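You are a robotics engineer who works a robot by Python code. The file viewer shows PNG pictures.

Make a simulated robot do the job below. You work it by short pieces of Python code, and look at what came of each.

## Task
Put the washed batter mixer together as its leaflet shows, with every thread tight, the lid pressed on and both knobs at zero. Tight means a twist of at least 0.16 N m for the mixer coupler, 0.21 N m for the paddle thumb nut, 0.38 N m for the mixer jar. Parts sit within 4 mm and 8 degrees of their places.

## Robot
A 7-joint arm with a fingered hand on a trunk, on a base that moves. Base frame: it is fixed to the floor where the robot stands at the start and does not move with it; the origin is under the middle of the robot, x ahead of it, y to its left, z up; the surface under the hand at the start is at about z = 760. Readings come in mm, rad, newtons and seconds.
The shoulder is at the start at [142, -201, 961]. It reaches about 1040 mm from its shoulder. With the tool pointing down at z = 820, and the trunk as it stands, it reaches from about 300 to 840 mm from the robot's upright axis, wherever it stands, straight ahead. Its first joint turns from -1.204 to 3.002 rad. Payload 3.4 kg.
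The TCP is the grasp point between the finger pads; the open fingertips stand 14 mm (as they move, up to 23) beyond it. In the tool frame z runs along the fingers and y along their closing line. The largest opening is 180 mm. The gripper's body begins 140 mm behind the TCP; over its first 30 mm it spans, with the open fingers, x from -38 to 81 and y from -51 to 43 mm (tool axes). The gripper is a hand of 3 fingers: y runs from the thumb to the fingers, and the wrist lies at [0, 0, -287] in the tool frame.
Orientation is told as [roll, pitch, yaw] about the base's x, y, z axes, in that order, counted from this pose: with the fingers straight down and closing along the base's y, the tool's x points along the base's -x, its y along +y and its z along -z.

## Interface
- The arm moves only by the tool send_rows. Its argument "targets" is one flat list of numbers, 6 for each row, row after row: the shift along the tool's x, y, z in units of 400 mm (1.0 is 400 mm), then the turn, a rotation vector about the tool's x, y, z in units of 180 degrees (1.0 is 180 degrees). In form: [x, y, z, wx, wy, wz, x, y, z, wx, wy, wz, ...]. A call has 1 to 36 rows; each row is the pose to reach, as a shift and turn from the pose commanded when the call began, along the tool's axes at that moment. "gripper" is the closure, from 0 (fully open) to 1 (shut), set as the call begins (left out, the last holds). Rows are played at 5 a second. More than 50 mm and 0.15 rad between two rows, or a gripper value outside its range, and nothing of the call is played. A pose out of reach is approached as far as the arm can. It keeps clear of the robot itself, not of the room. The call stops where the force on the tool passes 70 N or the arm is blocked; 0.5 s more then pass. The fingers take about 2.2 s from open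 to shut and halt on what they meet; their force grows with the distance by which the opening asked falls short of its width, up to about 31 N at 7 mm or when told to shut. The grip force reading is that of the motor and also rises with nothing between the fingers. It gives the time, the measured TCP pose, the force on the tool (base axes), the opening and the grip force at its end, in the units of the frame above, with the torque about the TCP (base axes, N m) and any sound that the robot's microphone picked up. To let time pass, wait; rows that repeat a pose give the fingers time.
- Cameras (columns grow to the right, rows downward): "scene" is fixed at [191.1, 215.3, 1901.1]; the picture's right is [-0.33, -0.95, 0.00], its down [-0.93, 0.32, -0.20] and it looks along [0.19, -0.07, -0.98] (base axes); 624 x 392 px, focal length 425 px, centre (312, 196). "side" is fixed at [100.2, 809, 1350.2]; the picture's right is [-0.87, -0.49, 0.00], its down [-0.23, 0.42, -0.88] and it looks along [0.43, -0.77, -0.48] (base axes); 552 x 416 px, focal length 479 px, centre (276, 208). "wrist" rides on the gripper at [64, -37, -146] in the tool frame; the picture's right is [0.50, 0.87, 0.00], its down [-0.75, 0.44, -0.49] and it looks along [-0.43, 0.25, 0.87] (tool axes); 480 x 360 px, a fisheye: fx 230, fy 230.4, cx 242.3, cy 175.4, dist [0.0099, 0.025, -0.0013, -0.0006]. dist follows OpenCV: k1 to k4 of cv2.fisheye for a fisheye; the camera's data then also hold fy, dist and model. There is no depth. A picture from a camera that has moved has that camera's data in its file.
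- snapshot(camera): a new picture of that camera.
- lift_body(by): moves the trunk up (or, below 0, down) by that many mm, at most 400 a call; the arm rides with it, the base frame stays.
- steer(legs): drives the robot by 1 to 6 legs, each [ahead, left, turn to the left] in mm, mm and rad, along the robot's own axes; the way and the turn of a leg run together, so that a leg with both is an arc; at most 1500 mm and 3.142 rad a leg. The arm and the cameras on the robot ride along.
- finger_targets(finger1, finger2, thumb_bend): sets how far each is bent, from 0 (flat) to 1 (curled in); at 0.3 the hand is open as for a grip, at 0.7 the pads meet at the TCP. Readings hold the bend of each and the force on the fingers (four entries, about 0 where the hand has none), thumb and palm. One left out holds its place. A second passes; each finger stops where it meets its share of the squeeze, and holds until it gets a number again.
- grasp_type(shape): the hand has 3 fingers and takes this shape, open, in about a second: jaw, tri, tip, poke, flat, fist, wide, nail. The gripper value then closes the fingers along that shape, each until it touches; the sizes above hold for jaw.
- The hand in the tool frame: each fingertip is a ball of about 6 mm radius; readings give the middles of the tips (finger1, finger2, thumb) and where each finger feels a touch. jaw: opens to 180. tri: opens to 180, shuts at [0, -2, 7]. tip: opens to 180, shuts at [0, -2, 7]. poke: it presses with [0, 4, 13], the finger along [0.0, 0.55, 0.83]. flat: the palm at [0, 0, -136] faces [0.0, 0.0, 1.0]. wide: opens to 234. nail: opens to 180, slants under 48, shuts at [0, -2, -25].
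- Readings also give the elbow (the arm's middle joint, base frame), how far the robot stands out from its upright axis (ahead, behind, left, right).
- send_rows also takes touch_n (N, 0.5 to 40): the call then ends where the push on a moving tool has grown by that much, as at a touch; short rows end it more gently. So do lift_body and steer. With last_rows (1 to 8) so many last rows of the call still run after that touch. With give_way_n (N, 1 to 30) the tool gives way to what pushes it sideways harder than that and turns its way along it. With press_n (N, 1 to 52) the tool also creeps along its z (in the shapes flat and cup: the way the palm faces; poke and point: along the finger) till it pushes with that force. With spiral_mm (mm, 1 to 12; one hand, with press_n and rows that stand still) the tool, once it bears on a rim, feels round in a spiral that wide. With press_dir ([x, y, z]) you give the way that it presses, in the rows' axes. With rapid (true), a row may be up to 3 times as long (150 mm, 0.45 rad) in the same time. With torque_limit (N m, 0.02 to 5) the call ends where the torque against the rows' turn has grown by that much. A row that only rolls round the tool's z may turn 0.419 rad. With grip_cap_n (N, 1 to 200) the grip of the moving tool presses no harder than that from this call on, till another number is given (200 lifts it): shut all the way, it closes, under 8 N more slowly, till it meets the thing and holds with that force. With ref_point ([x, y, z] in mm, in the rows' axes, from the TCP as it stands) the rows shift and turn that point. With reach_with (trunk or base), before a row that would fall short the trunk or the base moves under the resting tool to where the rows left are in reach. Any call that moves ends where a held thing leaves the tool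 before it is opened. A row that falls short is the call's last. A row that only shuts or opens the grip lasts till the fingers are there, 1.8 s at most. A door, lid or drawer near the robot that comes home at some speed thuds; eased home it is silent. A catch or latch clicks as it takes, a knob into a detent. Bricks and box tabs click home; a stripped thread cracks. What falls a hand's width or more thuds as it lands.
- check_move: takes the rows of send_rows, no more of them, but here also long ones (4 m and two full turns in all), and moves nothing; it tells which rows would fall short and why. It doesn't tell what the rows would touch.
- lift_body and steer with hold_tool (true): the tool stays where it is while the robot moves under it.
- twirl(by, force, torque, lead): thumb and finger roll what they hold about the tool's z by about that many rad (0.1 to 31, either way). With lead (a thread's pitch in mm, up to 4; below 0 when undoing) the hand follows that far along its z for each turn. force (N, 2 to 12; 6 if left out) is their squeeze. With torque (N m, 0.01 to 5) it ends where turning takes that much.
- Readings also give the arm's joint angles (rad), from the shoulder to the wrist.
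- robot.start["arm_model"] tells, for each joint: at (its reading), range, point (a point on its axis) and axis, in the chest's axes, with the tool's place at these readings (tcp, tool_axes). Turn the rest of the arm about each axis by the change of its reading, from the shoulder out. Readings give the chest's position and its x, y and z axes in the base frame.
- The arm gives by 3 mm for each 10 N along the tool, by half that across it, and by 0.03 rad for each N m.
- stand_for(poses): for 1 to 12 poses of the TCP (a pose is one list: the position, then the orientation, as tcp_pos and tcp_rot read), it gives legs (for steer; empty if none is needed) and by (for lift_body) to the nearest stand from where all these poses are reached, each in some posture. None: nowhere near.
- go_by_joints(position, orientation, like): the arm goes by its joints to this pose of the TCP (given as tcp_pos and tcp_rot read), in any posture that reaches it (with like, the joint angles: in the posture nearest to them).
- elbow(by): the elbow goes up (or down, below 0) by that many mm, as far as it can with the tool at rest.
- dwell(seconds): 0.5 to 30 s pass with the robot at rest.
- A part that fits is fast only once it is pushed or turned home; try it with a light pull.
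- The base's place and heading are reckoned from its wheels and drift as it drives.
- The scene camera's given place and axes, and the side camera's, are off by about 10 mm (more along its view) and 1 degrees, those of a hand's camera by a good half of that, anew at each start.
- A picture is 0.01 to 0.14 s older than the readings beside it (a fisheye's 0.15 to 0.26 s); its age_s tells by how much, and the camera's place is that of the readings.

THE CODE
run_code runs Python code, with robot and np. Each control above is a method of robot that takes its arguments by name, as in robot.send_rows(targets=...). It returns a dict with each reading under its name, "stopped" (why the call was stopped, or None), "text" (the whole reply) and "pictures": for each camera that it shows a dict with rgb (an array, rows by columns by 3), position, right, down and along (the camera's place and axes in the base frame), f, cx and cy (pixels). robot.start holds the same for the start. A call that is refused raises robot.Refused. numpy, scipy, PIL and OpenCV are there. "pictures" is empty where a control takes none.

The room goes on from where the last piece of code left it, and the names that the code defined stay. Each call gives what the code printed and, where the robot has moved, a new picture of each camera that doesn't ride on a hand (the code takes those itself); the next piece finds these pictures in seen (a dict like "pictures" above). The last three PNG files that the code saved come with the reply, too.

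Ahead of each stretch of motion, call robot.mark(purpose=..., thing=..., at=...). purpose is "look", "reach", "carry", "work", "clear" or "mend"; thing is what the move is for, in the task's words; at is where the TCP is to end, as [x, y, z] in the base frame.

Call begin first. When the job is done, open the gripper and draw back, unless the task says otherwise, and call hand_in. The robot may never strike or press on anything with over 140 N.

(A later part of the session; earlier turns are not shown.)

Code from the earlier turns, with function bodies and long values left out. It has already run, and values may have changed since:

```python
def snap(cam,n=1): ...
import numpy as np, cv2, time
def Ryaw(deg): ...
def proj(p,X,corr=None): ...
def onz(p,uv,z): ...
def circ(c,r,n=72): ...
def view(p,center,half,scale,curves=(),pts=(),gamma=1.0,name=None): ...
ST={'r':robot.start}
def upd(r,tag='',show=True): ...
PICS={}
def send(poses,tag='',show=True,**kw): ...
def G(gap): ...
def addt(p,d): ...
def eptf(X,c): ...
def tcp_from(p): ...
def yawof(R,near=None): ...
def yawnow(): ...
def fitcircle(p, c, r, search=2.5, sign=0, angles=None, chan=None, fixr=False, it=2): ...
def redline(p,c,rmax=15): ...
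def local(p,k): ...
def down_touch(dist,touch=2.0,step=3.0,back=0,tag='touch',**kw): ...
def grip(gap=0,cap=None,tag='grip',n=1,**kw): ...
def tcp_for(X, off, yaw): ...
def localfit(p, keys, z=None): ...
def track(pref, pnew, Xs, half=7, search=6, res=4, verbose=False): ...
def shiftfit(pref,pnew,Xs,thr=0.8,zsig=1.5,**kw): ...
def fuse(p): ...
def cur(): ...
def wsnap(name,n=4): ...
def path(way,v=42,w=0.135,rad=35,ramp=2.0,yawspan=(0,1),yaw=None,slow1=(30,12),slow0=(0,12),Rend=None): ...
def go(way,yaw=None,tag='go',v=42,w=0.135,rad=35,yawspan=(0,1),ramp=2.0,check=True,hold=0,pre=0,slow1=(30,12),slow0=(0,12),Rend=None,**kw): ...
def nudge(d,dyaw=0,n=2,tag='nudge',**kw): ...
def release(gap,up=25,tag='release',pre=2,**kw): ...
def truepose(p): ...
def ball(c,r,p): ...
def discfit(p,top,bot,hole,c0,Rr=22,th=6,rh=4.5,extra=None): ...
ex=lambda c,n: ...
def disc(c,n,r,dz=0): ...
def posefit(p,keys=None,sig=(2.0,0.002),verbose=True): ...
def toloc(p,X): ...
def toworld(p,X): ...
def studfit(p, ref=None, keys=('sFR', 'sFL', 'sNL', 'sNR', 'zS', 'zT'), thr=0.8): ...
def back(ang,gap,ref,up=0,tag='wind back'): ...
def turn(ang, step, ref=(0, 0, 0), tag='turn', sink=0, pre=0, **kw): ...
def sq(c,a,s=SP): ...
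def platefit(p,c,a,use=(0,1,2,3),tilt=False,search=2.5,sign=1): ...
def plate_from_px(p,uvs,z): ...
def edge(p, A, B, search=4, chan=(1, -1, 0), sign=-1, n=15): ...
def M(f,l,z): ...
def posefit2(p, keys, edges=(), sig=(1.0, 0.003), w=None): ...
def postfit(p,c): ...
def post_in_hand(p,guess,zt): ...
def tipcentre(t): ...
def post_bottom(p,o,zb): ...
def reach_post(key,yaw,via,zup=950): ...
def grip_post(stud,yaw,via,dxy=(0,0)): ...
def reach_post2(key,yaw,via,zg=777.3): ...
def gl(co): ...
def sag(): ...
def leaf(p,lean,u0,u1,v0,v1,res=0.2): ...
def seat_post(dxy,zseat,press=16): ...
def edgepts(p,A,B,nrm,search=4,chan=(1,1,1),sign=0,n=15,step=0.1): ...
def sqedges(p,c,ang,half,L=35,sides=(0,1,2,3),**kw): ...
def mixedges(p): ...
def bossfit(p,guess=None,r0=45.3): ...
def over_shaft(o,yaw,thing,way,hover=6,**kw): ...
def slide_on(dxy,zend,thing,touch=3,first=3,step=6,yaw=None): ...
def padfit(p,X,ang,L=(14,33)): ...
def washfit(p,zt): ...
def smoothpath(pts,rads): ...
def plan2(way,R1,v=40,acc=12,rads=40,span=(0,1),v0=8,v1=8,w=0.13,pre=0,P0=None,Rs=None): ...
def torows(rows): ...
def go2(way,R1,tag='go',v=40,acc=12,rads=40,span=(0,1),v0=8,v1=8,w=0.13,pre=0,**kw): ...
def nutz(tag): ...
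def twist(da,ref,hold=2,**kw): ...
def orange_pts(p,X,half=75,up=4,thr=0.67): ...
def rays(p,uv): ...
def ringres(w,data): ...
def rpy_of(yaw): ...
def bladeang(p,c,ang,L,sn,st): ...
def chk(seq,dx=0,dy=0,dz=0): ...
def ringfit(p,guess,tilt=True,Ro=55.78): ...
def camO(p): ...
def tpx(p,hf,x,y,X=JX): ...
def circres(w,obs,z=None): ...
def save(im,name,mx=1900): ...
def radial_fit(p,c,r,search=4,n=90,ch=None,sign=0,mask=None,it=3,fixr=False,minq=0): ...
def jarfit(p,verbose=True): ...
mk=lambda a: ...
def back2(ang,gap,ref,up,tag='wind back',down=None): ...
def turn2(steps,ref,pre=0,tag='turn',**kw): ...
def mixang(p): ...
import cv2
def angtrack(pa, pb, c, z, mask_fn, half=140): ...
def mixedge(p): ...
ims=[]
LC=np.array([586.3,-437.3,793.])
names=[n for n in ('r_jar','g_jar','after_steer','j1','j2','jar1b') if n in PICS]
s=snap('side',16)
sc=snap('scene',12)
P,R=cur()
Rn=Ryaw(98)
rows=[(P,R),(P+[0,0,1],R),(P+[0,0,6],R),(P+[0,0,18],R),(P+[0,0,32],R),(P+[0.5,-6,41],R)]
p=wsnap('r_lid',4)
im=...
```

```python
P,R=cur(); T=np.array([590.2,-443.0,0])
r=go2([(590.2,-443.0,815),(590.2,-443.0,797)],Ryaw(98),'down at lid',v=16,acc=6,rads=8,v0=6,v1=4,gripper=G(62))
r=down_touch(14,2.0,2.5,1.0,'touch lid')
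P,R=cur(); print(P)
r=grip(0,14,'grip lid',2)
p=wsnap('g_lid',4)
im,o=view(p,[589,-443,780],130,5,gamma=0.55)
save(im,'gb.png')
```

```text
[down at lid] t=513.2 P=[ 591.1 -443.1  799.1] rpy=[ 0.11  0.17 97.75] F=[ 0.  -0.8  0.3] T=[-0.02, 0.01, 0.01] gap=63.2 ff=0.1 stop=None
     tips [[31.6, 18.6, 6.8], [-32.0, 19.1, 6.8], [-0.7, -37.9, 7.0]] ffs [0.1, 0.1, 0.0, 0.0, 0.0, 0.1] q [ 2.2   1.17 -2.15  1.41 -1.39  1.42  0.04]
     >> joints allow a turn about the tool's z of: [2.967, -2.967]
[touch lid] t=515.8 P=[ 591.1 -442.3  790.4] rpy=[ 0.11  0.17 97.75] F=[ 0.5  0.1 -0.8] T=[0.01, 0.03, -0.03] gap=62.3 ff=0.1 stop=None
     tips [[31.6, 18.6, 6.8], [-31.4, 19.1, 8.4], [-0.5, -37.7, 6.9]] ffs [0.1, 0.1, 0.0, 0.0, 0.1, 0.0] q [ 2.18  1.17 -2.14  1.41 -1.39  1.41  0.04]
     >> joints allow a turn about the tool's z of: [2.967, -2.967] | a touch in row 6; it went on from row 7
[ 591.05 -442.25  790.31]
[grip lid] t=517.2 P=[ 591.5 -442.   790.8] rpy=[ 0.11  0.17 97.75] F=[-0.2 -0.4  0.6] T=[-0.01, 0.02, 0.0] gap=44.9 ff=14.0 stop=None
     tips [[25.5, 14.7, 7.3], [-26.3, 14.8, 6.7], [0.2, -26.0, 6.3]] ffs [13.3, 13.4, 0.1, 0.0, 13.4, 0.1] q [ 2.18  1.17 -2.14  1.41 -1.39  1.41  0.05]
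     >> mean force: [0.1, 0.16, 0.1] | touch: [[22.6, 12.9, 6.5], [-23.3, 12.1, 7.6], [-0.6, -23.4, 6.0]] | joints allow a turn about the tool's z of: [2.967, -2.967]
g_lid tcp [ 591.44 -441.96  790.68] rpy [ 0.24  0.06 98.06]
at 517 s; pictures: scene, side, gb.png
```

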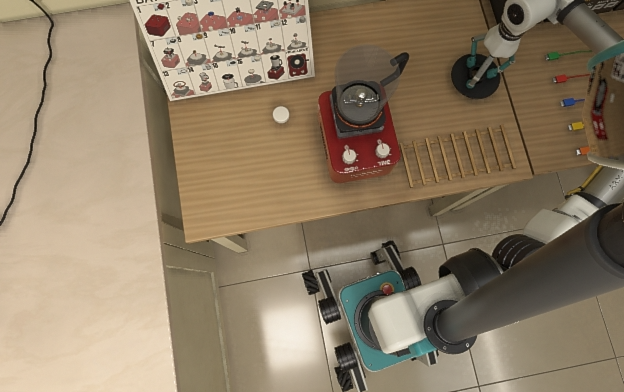

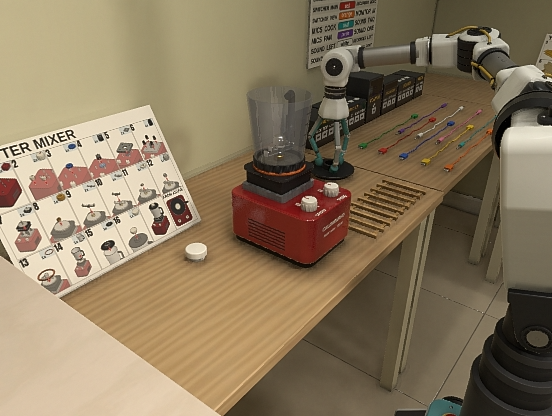

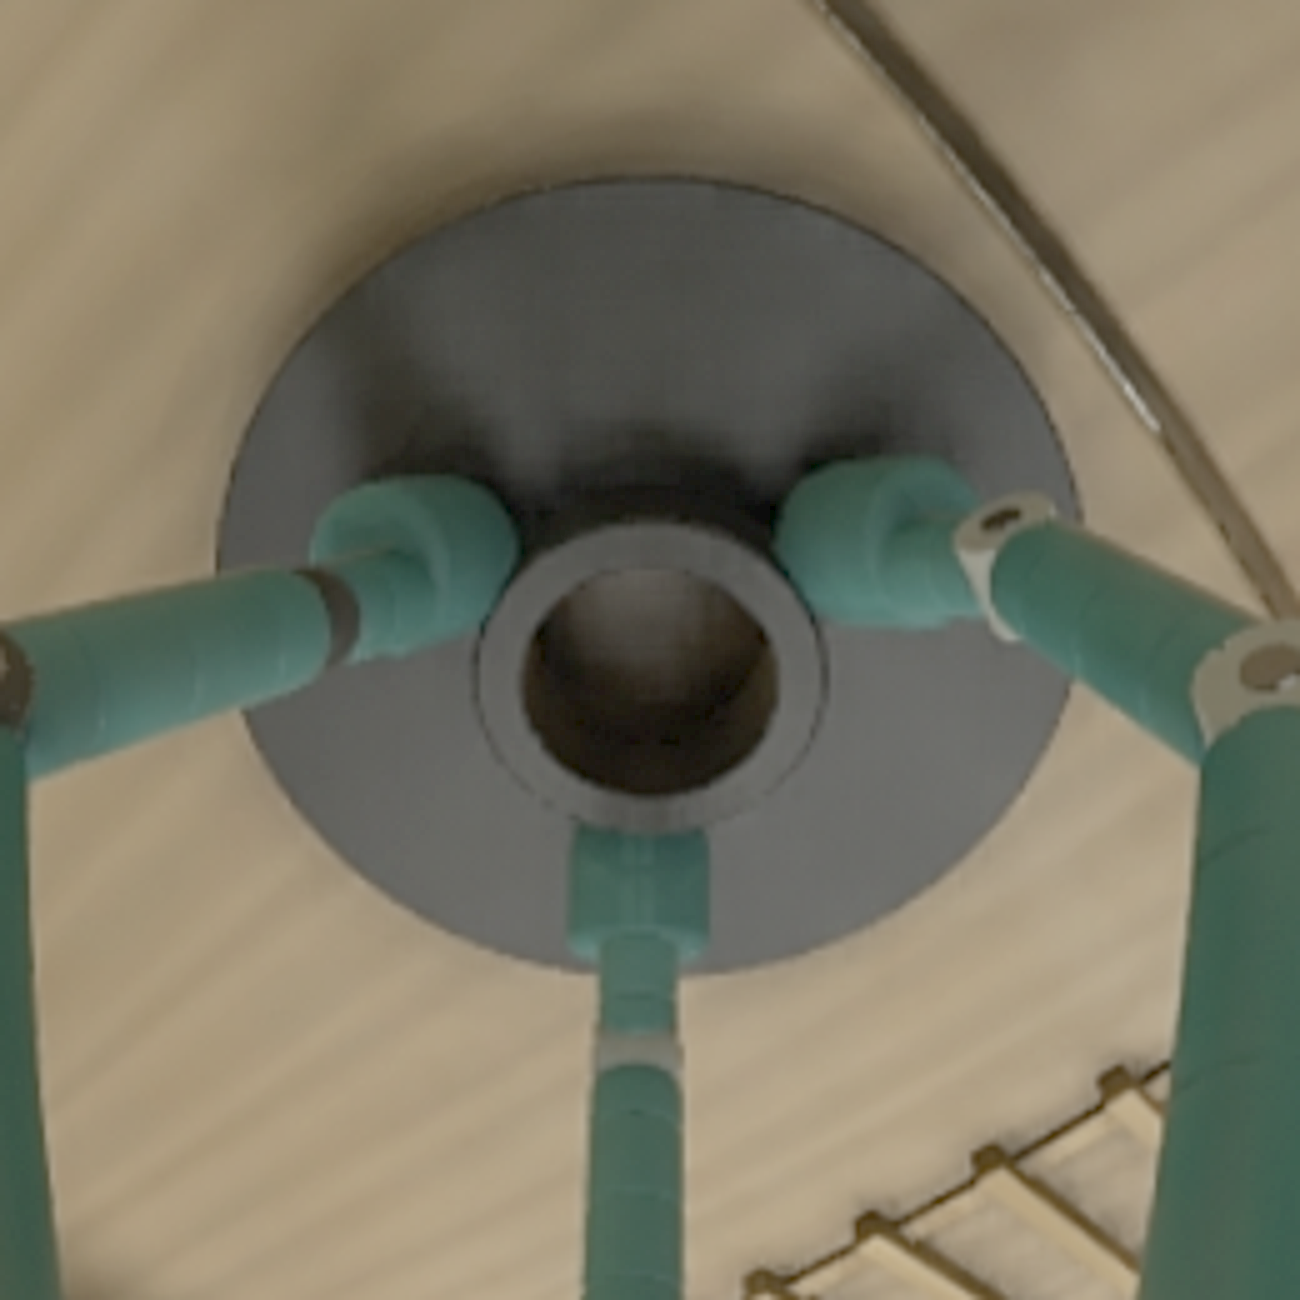

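```python
def lidfit(p,verbose=True):
    P,R=p['tcp'],p['Rt']
    d=radial_fit(p,P+R@np.array([0,2,17.5]),69.8,search=3,sign=1)
    h=radial_fit(p,P+R@np.array([0,2,-0.8]),18.2,search=2.5,n=48,sign=1)
    if verbose: print('disc',d,(d[0]-P)@R,'\nhole',h,(h[0]-P)@R)
    return d,h
d,h=lidfit(PICS['g_lid'])
for n in ('jar4','jar5','jar6','jar1b'):
    p=PICS[n]; print(n,radial_fit(p,[554.4,-45,1090],67.8,search=2.5,ch=[0.5,0,-0.5],sign=1,fixr=False))
```

```text
disc (array([ 589.08, -441.84,  773.19]), np.float64(71.18692684584664), (89, 0.1)) [-0.47  2.25 17.5 ] 
hole (array([ 589.48, -442.53,  791.49]), np.float64(18.693127513952746), (48, 0.1)) [ 0.3   2.03 -0.8 ]
jar4 (array([ 552.78,  -44.04, 1090.  ]), np.float64(68.62409327546789), (79, 0.2))
jar5 (array([ 552.87,  -45.25, 1090.  ]), np.float64(68.52877429797819), (77, 0.29))
jar6 (array([ 553.19,  -45.06, 1090.  ]), np.float64(68.55627783108181), (77, 0.21))
jar1b (array([ 555.52,  -47.36, 1090.  ]), np.float64(69.98732823002827), (82, 0.14))
at 517 s; pictures: none, as the robot has not moved
```

```python
robot.mark(purpose="carry", thing="black lid", at=[555.9,-45.3,1111])
r=go2([(591,-441,900),(582,-380,1160),(556,-45.3,1160),(555.9,-45.3,1131)],Ryaw(98),'carry lid',v=42,acc=9,rads=70,v0=5,v1=4)
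p=wsnap('h_lid',4); d,h=lidfit(p); print(mixedge(p), mixedge(PICS['jar6']))
im,o=view(p,[554,-45,1100],150,4,curves=[circ([553.8,-45.6,1091.5],67.7)],gamma=0.6); save(im,'gb.png')
s=snap('side',12); im,o=view(s,[554,-45,1100],45,16,curves=[circ([553.8,-45.6,1091.5],67.7)],gamma=0.7); save(im,'gk1.png')
s=snap('scene',12); im,o=view(s,[554,-45,1100],50,14,curves=[circ([553.8,-45.6,1091.5],67.7)],gamma=0.7); save(im,'gk2.png')
```

```text
[carry lid] t=522.3 P=[ 553.5  -45.9 1132.9] rpy=[-0.23 -0.11 98.03] F=[ 0.  -0.2 -0.9] T=[-0.02, -0.01, -0.01] gap=44.5 ff=14.1 stop=None
     tips [[25.4, 15.1, 6.8], [-26.3, 14.8, 6.7], [-0.5, -25.6, 7.0]] ffs [13.5, 13.0, 0.0, 0.0, 12.3, 0.0] q [ 2.54  0.44 -1.87  1.32 -0.93  1.79  0.7 ]
     >> touch: [[22.0, 13.9, 7.4], [-22.9, 14.0, 6.3], [0.0, -22.2, 6.8]] | joints allow a turn about the tool's z of: [2.618, -3.665]
h_lid tcp [ 553.25  -45.62 1132.28] rpy [-0.2  -0.07 98.17]
disc (array([ 551.11,  -45.28, 1114.78]), np.float64(71.1353664507853), (89, 0.35)) [-0.62  2.13 17.5 ] 
hole (array([ 551.14,  -46.58, 1133.08]), np.float64(19.08501181701656), (48, 0.11)) [ 0.65  2.22 -0.8 ]
[(np.float64(1.8), np.float64(-10.5), 19, 37), (np.float64(1.2), np.float64(-0.04), 3, 31)] [(np.float64(1.2), np.float64(-9.02), 28, 37), (np.float64(0.9), np.float64(-10.92), 19, 31)]
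at 522 s; pictures: scene, side, gb.png, gk1.png, gk2.png
```

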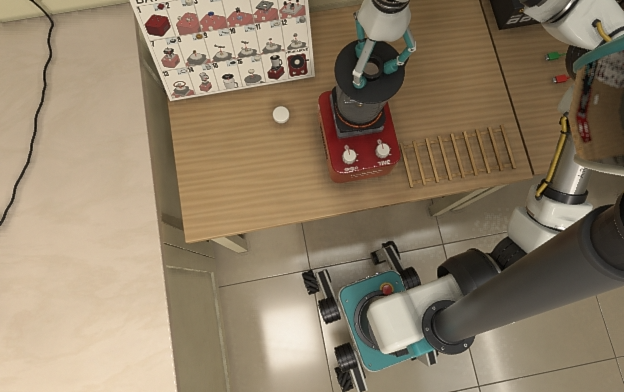

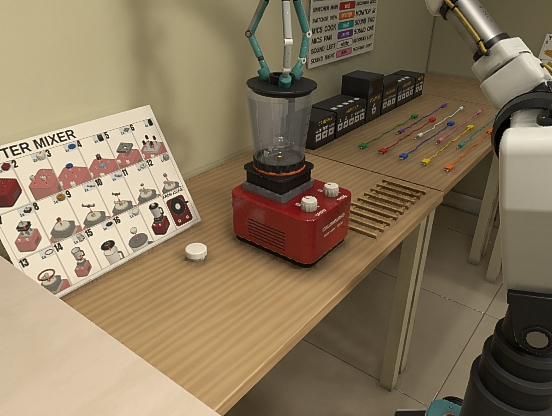

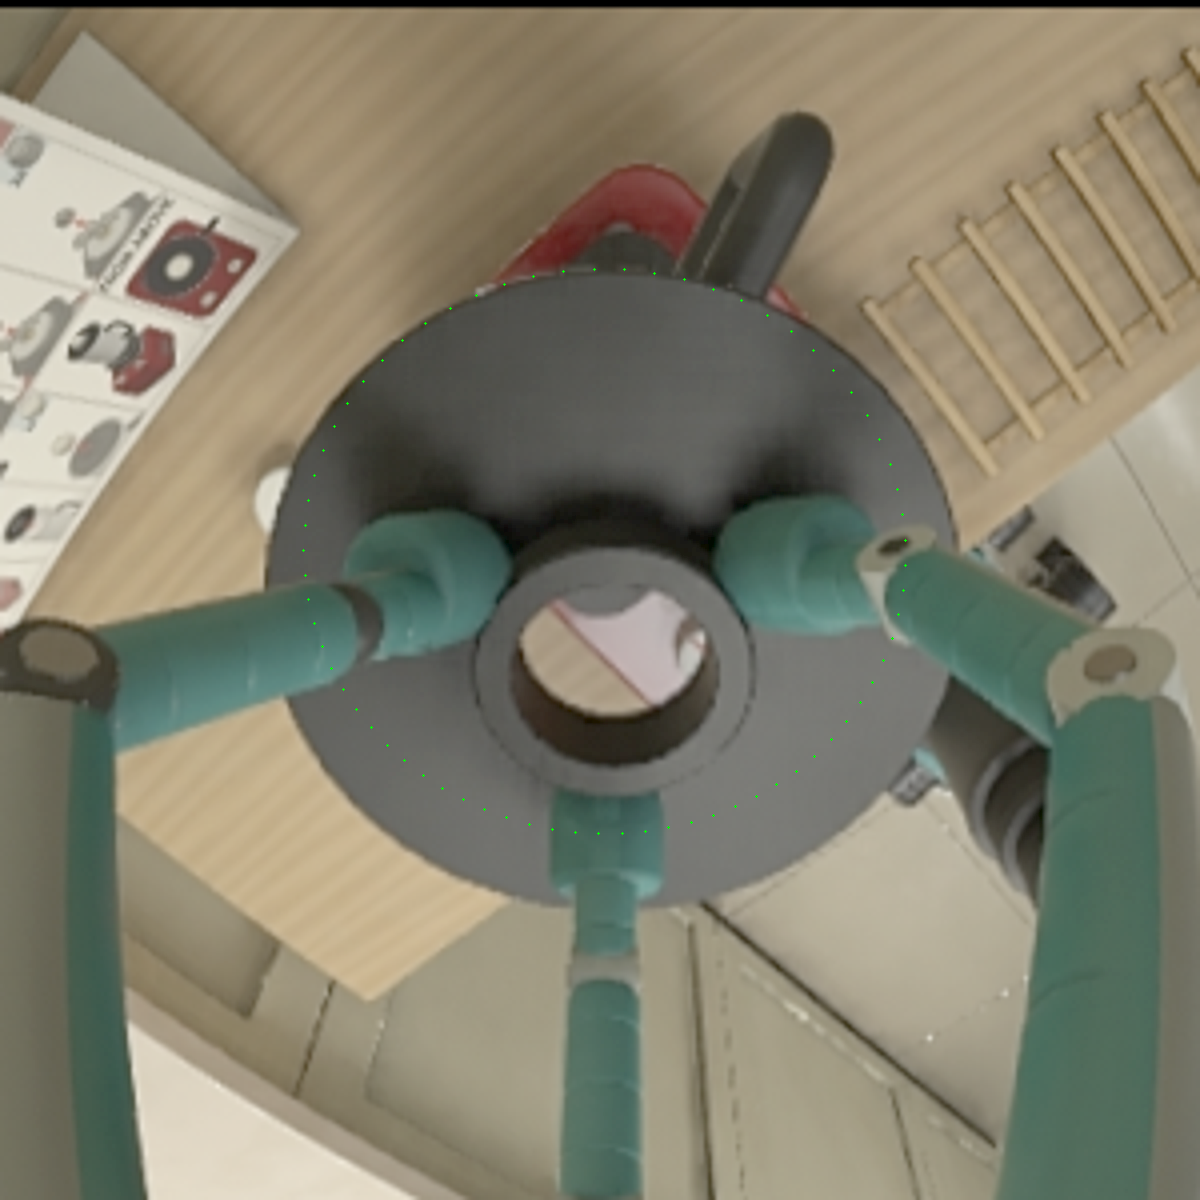

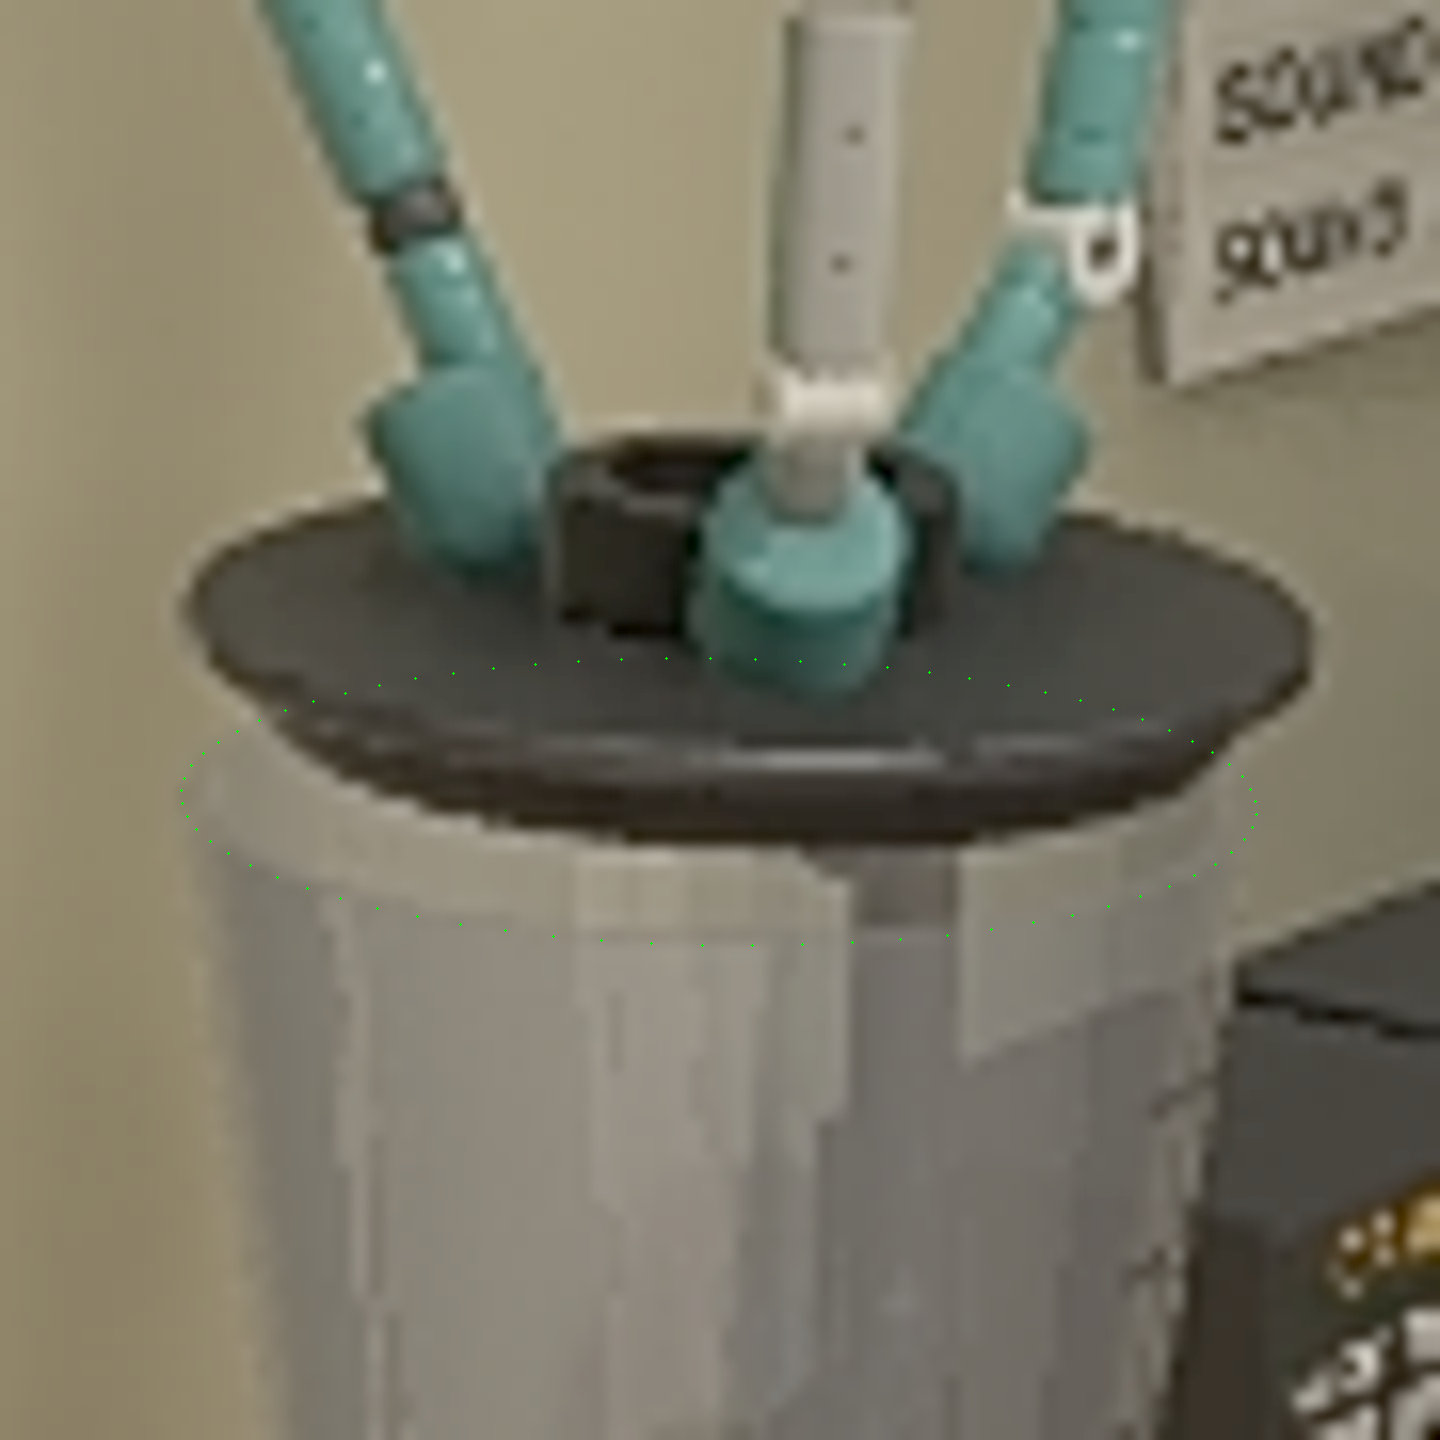

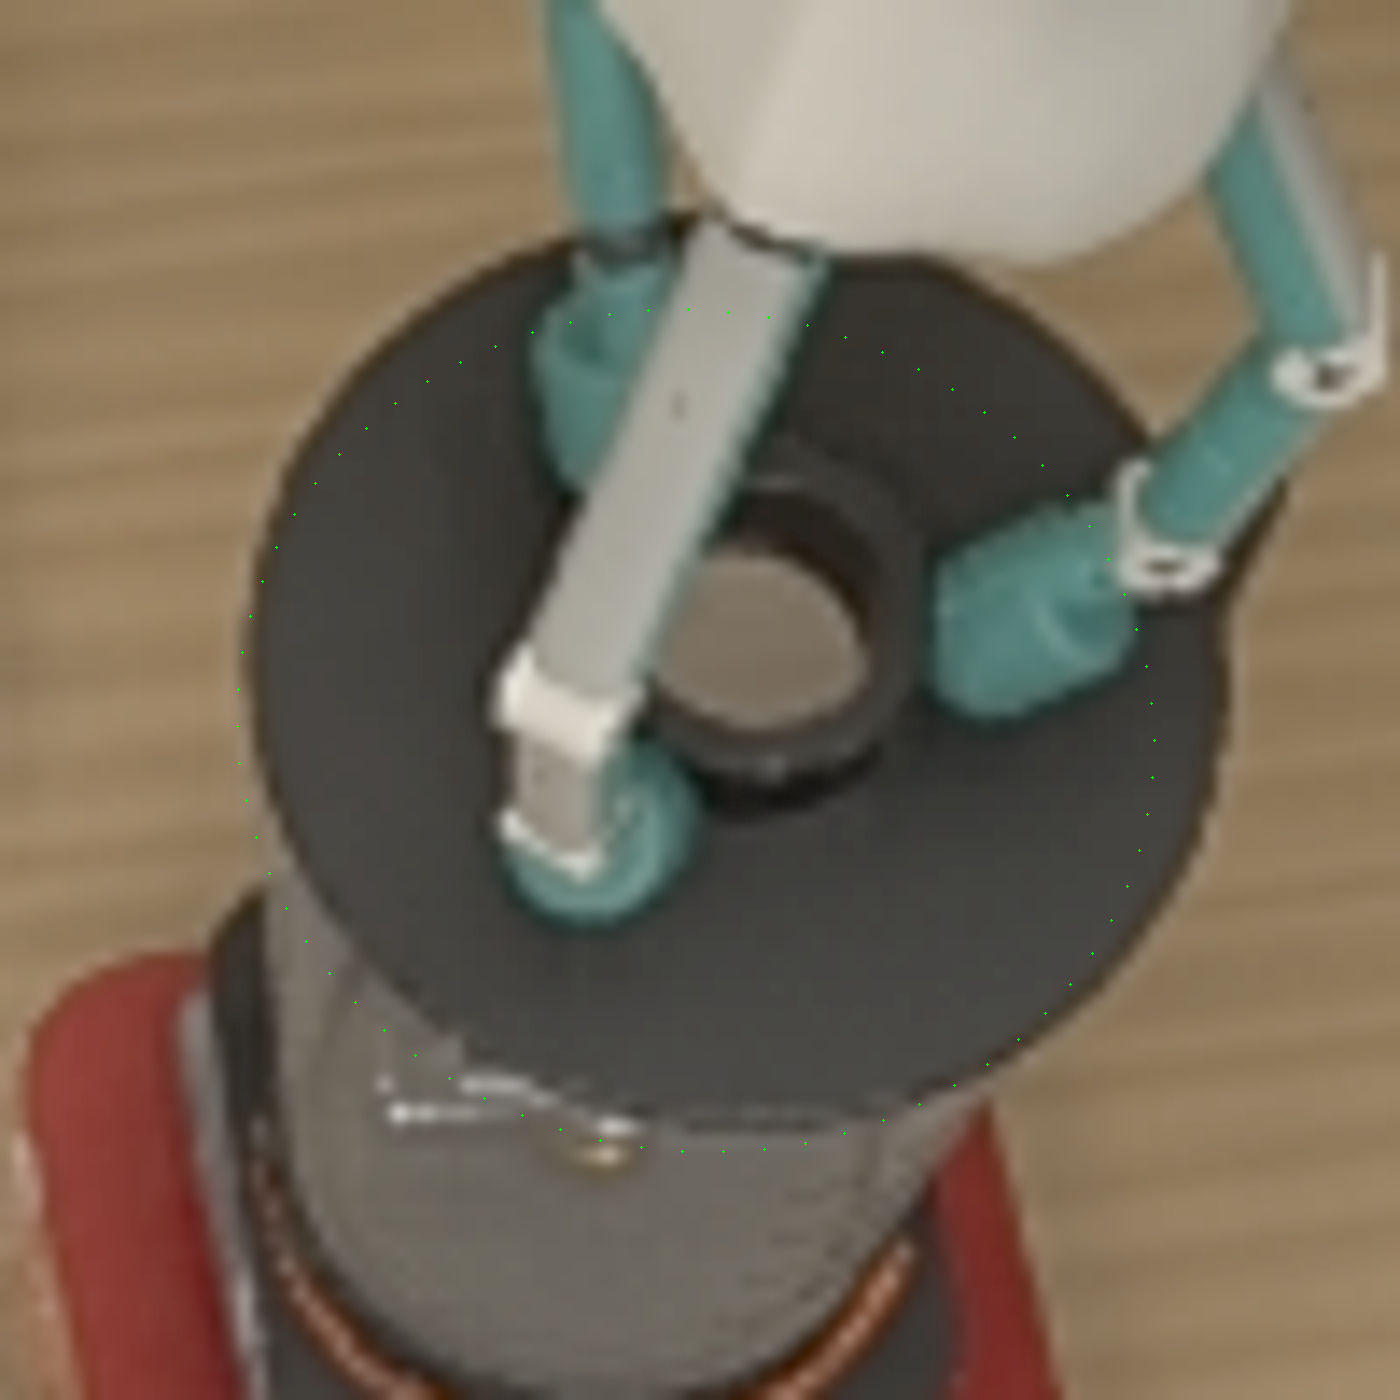

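```python
print('scene lid',radial_fit(s,[551,-45.5,1115],70.7,search=5,sign=1,mask=lambda a:(60<a<260)))
P,R=cur(); dx,dy=2.5,-0.1
rows=[(P+[dx,dy,-2],Ryaw(98)),(P+[dx,dy,-6],Ryaw(98))]+[(P+[dx,dy,-6-2.5*i],Ryaw(98)) for i in range(1,9)]
r=send(rows,'set lid',touch_n=4.0)
p=wsnap('s_lid',4); d,h=lidfit(p)
s=snap('side',12); im,o=view(s,[554,-45,1100],45,16,curves=[circ([553.8,-45.6,1091.5],67.7)],gamma=0.7); save(im,'gk1.png')
s=snap('scene',12); im,o=view(s,[554,-45,1100],50,14,curves=[circ([553.8,-45.6,1091.5],67.7)],gamma=0.7); save(im,'gk2.png')
```

```text
scene lid (array([ 549.91,  -45.83, 1115.  ]), np.float64(70.53603076079587), (49, 0.3))
[set lid] t=524.8 P=[ 554.8  -45.5 1111.5] rpy=[-0.17 -0.11 98.03] F=[-0.6  0.2  1.3] T=[-0.03, 0.03, 0.01] gap=45.1 ff=13.9 stop=stopped in row 10: the force on the tool changed by as much as was asked; the commanded pose now lies on the row's line, as far along as the tool got
     tips [[25.4, 15.1, 6.8], [-26.3, 14.8, 6.7], [-0.5, -25.6, 7.0]] ffs [15.8, 15.3, 0.0, 0.0, 12.5, 0.1] q [ 2.51  0.45 -1.87  1.35 -0.95  1.76  0.72]
     >> touch: [[22.1, 13.6, 7.2], [-22.4, 13.6, 6.8], [-0.4, -23.1, 8.1]] | joints allow a turn about the tool's z of: [2.618, -3.84] | stopped in row 10: the force on the tool changed by as much as was asked; the commanded pose now lies on the row's line, as far along as the tool got
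s_lid tcp [ 554.95  -45.36 1111.57] rpy [-0.1  -0.09 98.16]
disc (array([ 552.01,  -45.17, 1094.07]), np.float64(71.49755642560254), (88, 0.22)) [-0.58  2.91 17.5 ] 
hole (array([ 552.38,  -45.79, 1112.37]), np.float64(18.837377065562478), (48, 0.15)) [ 0.06  2.6  -0.8 ]
at 525 s; pictures: scene, side, gk1.png, gk2.png
```

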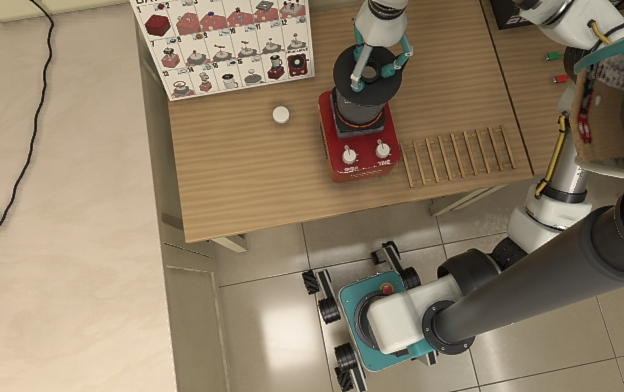

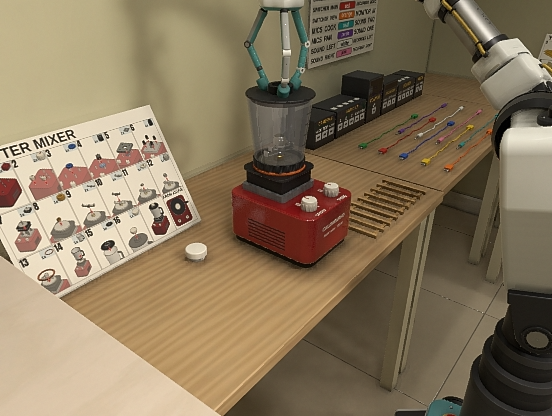

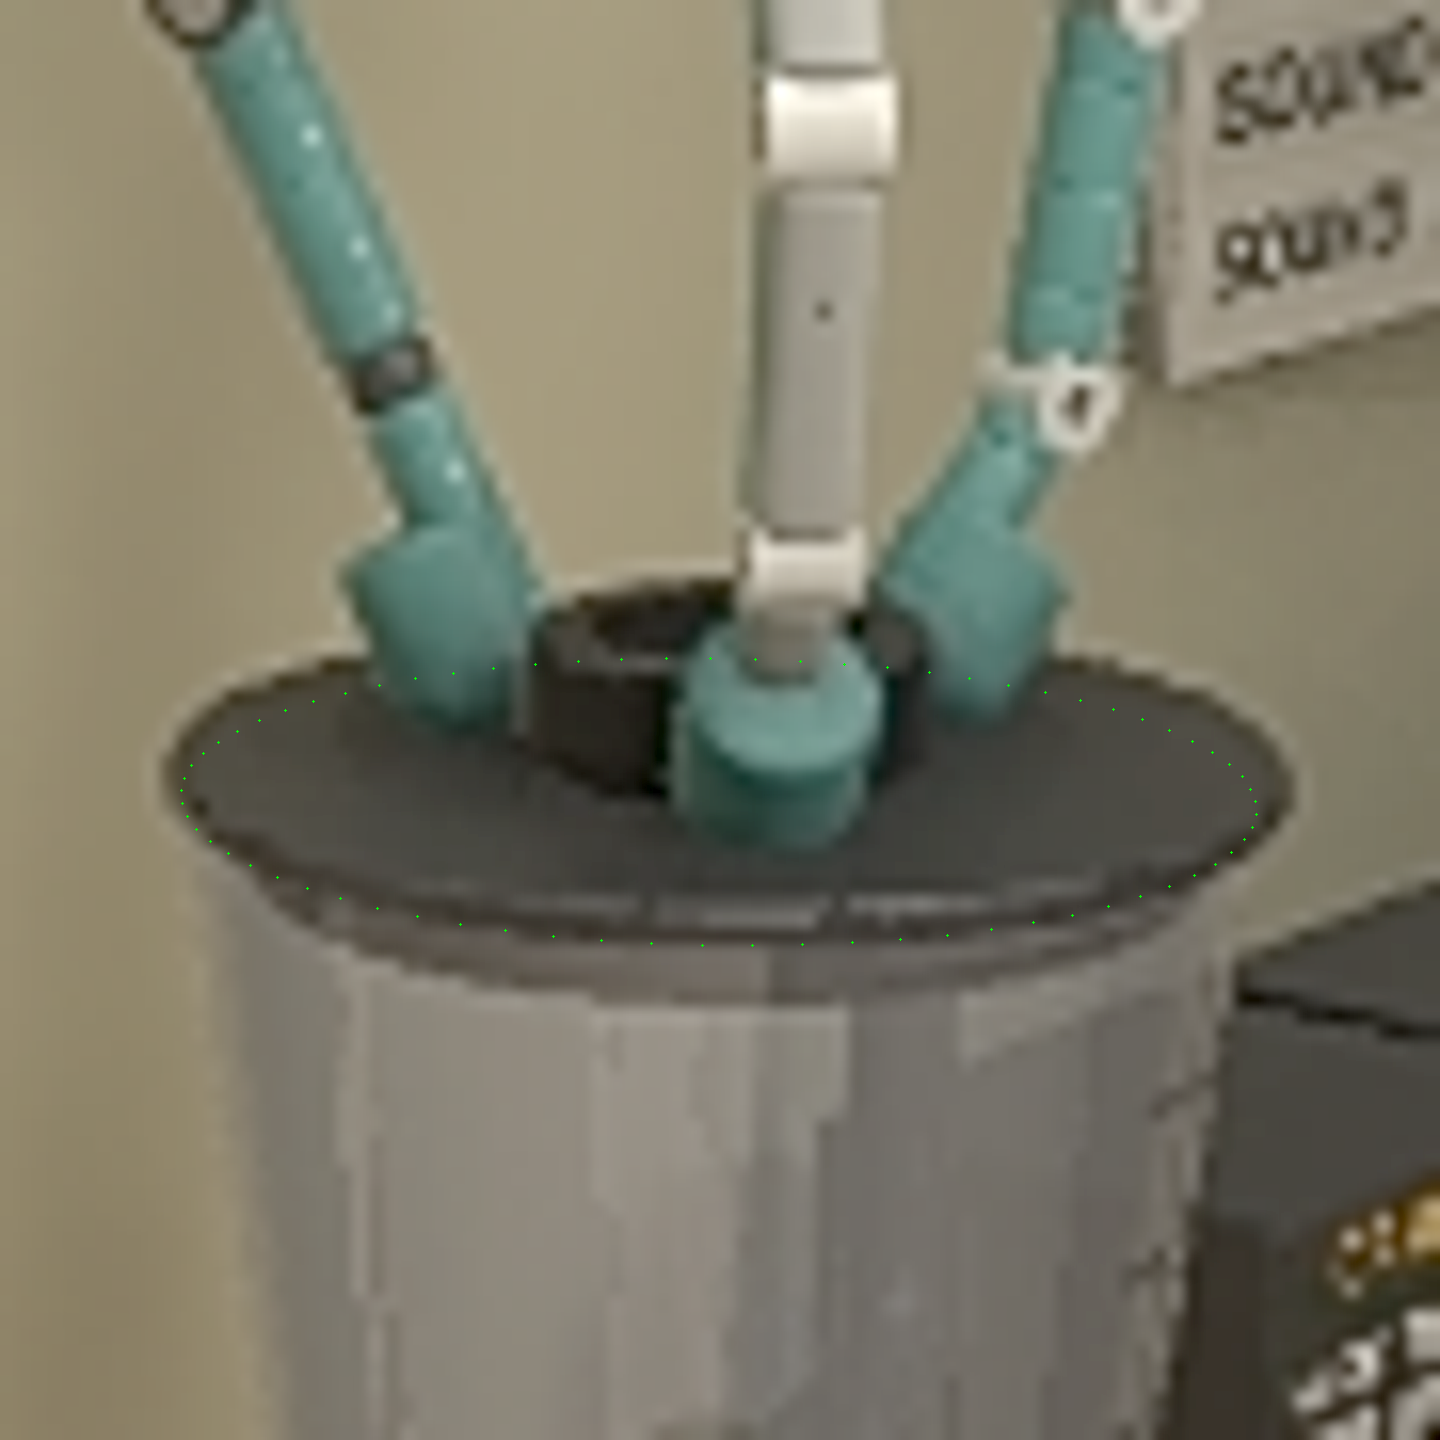

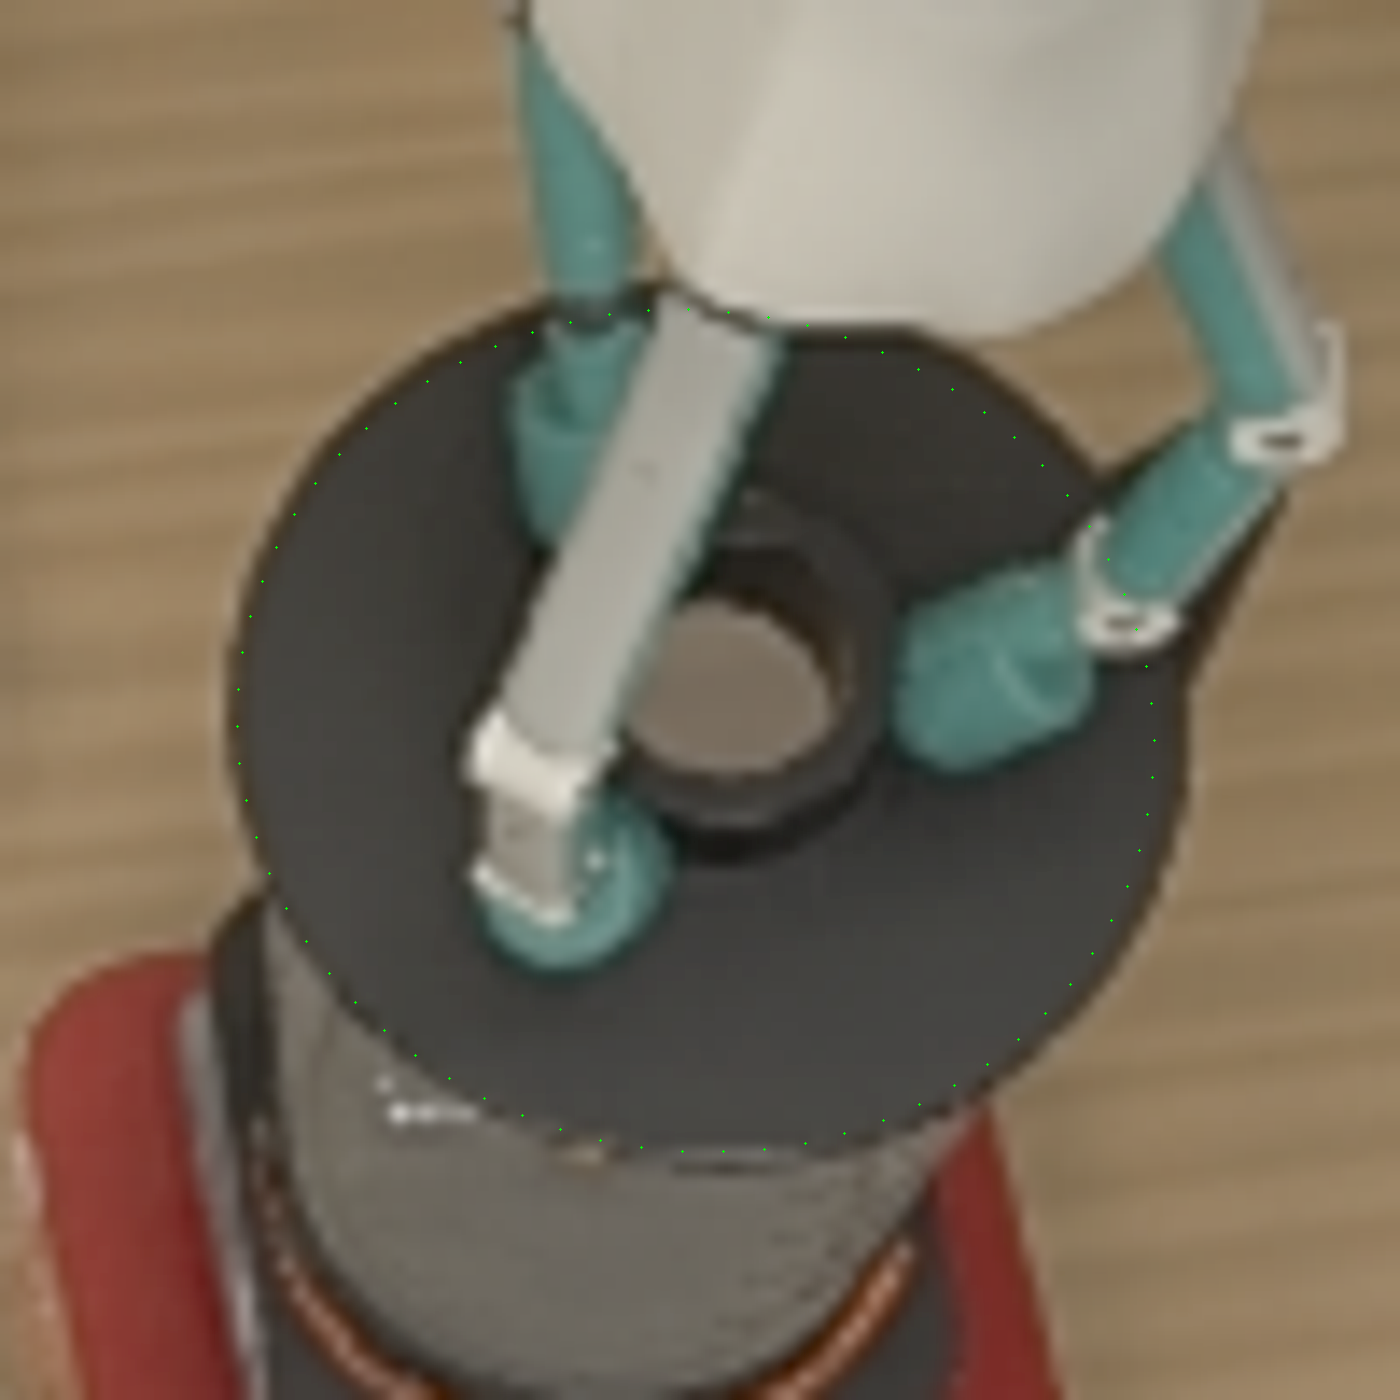

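```python
robot.mark(purpose="work", thing="black lid", at=[555,-45.5,1108])
r=robot.send_rows(targets=[0.0]*6*5,press_n=25); upd(r,'press lid'); print(r['text'])
p=wsnap('p_lid',4); d,h=lidfit(p)
s=snap('side',12); im,o=view(s,[554,-45,1100],45,16,curves=[circ([553.8,-45.6,1091.5],67.7)],gamma=0.7); save(im,'gk1.png')
```

```text
[press lid] t=526.1 P=[ 553.8  -45.3 1109.5] rpy=[-0.17 -0.34 97.98] F=[ 0.4 -2.1 24.2] T=[-0.09, 0.22, -0.04] gap=48.0 ff=13.7 stop=None
     tips [[25.1, 13.3, 5.8], [-25.4, 13.8, 6.0], [0.2, -26.1, 6.7]] ffs [22.5, 21.5, 0.1, 0.0, 16.3, 0.0] q [ 2.5   0.45 -1.87  1.35 -0.95  1.76  0.72]
     >> mean force: [1.13, -0.72, 15.68] | touch: [[22.5, 12.4, 9.3], [-23.2, 12.5, 8.6], [-0.4, -24.7, 6.0]] | joints allow a turn about the tool's z of: [2.618, -3.84] | heard: snap
t: 526.1
tcp_pos: [553.8, -45.3, 1109.5]
tcp_rot: [-0.003, -0.006, 1.71]
force: [0.4, -2.1, 24.2]
mean force: [1.13, -0.72, 15.68]
wrist_torque: [-0.09, 0.22, -0.04]
finger_gap: 48.0
finger_force: 13.7
shape: jaw
bend: [0.6, 0.6, 0.6]
finger forces: [22.5, 21.5, 0.1, 0.0, 16.3, 0.0]
fingertips: [[25.1, 13.3, 5.8], [-25.4, 13.8, 6.0], [0.2, -26.1, 6.7]]
touch: [[22.5, 12.4, 9.3], [-23.2, 12.5, 8.6], [-0.4, -24.7, 6.0]]
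joint angles: [2.503, 0.454, -1.866, 1.353, -0.955, 1.756, 0.719]
elbow: [353.7, -329.1, 1313.1]
joints allow a turn about the tool's z of: [2.618, -3.84]
trunk travel left (down, up): [-192.0, 351.0]
robot x, y, heading: [0.1, 13.7, -0.002]
stands out: [655.0, 256.0, 250.0, 429.0]
chest position: [62.6, 9.0, 1085.8]
chest axes: [[0.9787, 0.0004, -0.2052], [0.0003, 1.0, 0.0033], [0.2052, -0.0033, 0.9787]]
heard: snap
p_lid tcp [ 553.76  -45.04 1109.57] rpy [-0.28 -0.29 97.98]
disc (array([ 551.89,  -44.36, 1092.06]), np.float64(71.98437614348336), (89, 0.18)) [-0.84  1.84 17.51] 
hole (array([ 552.48,  -45.01, 1110.36]), np.float64(19.099244558595082), (48, 0.13)) [-0.22  1.26 -0.8 ]
at 526 s; pictures: scene, side, gk1.png
```

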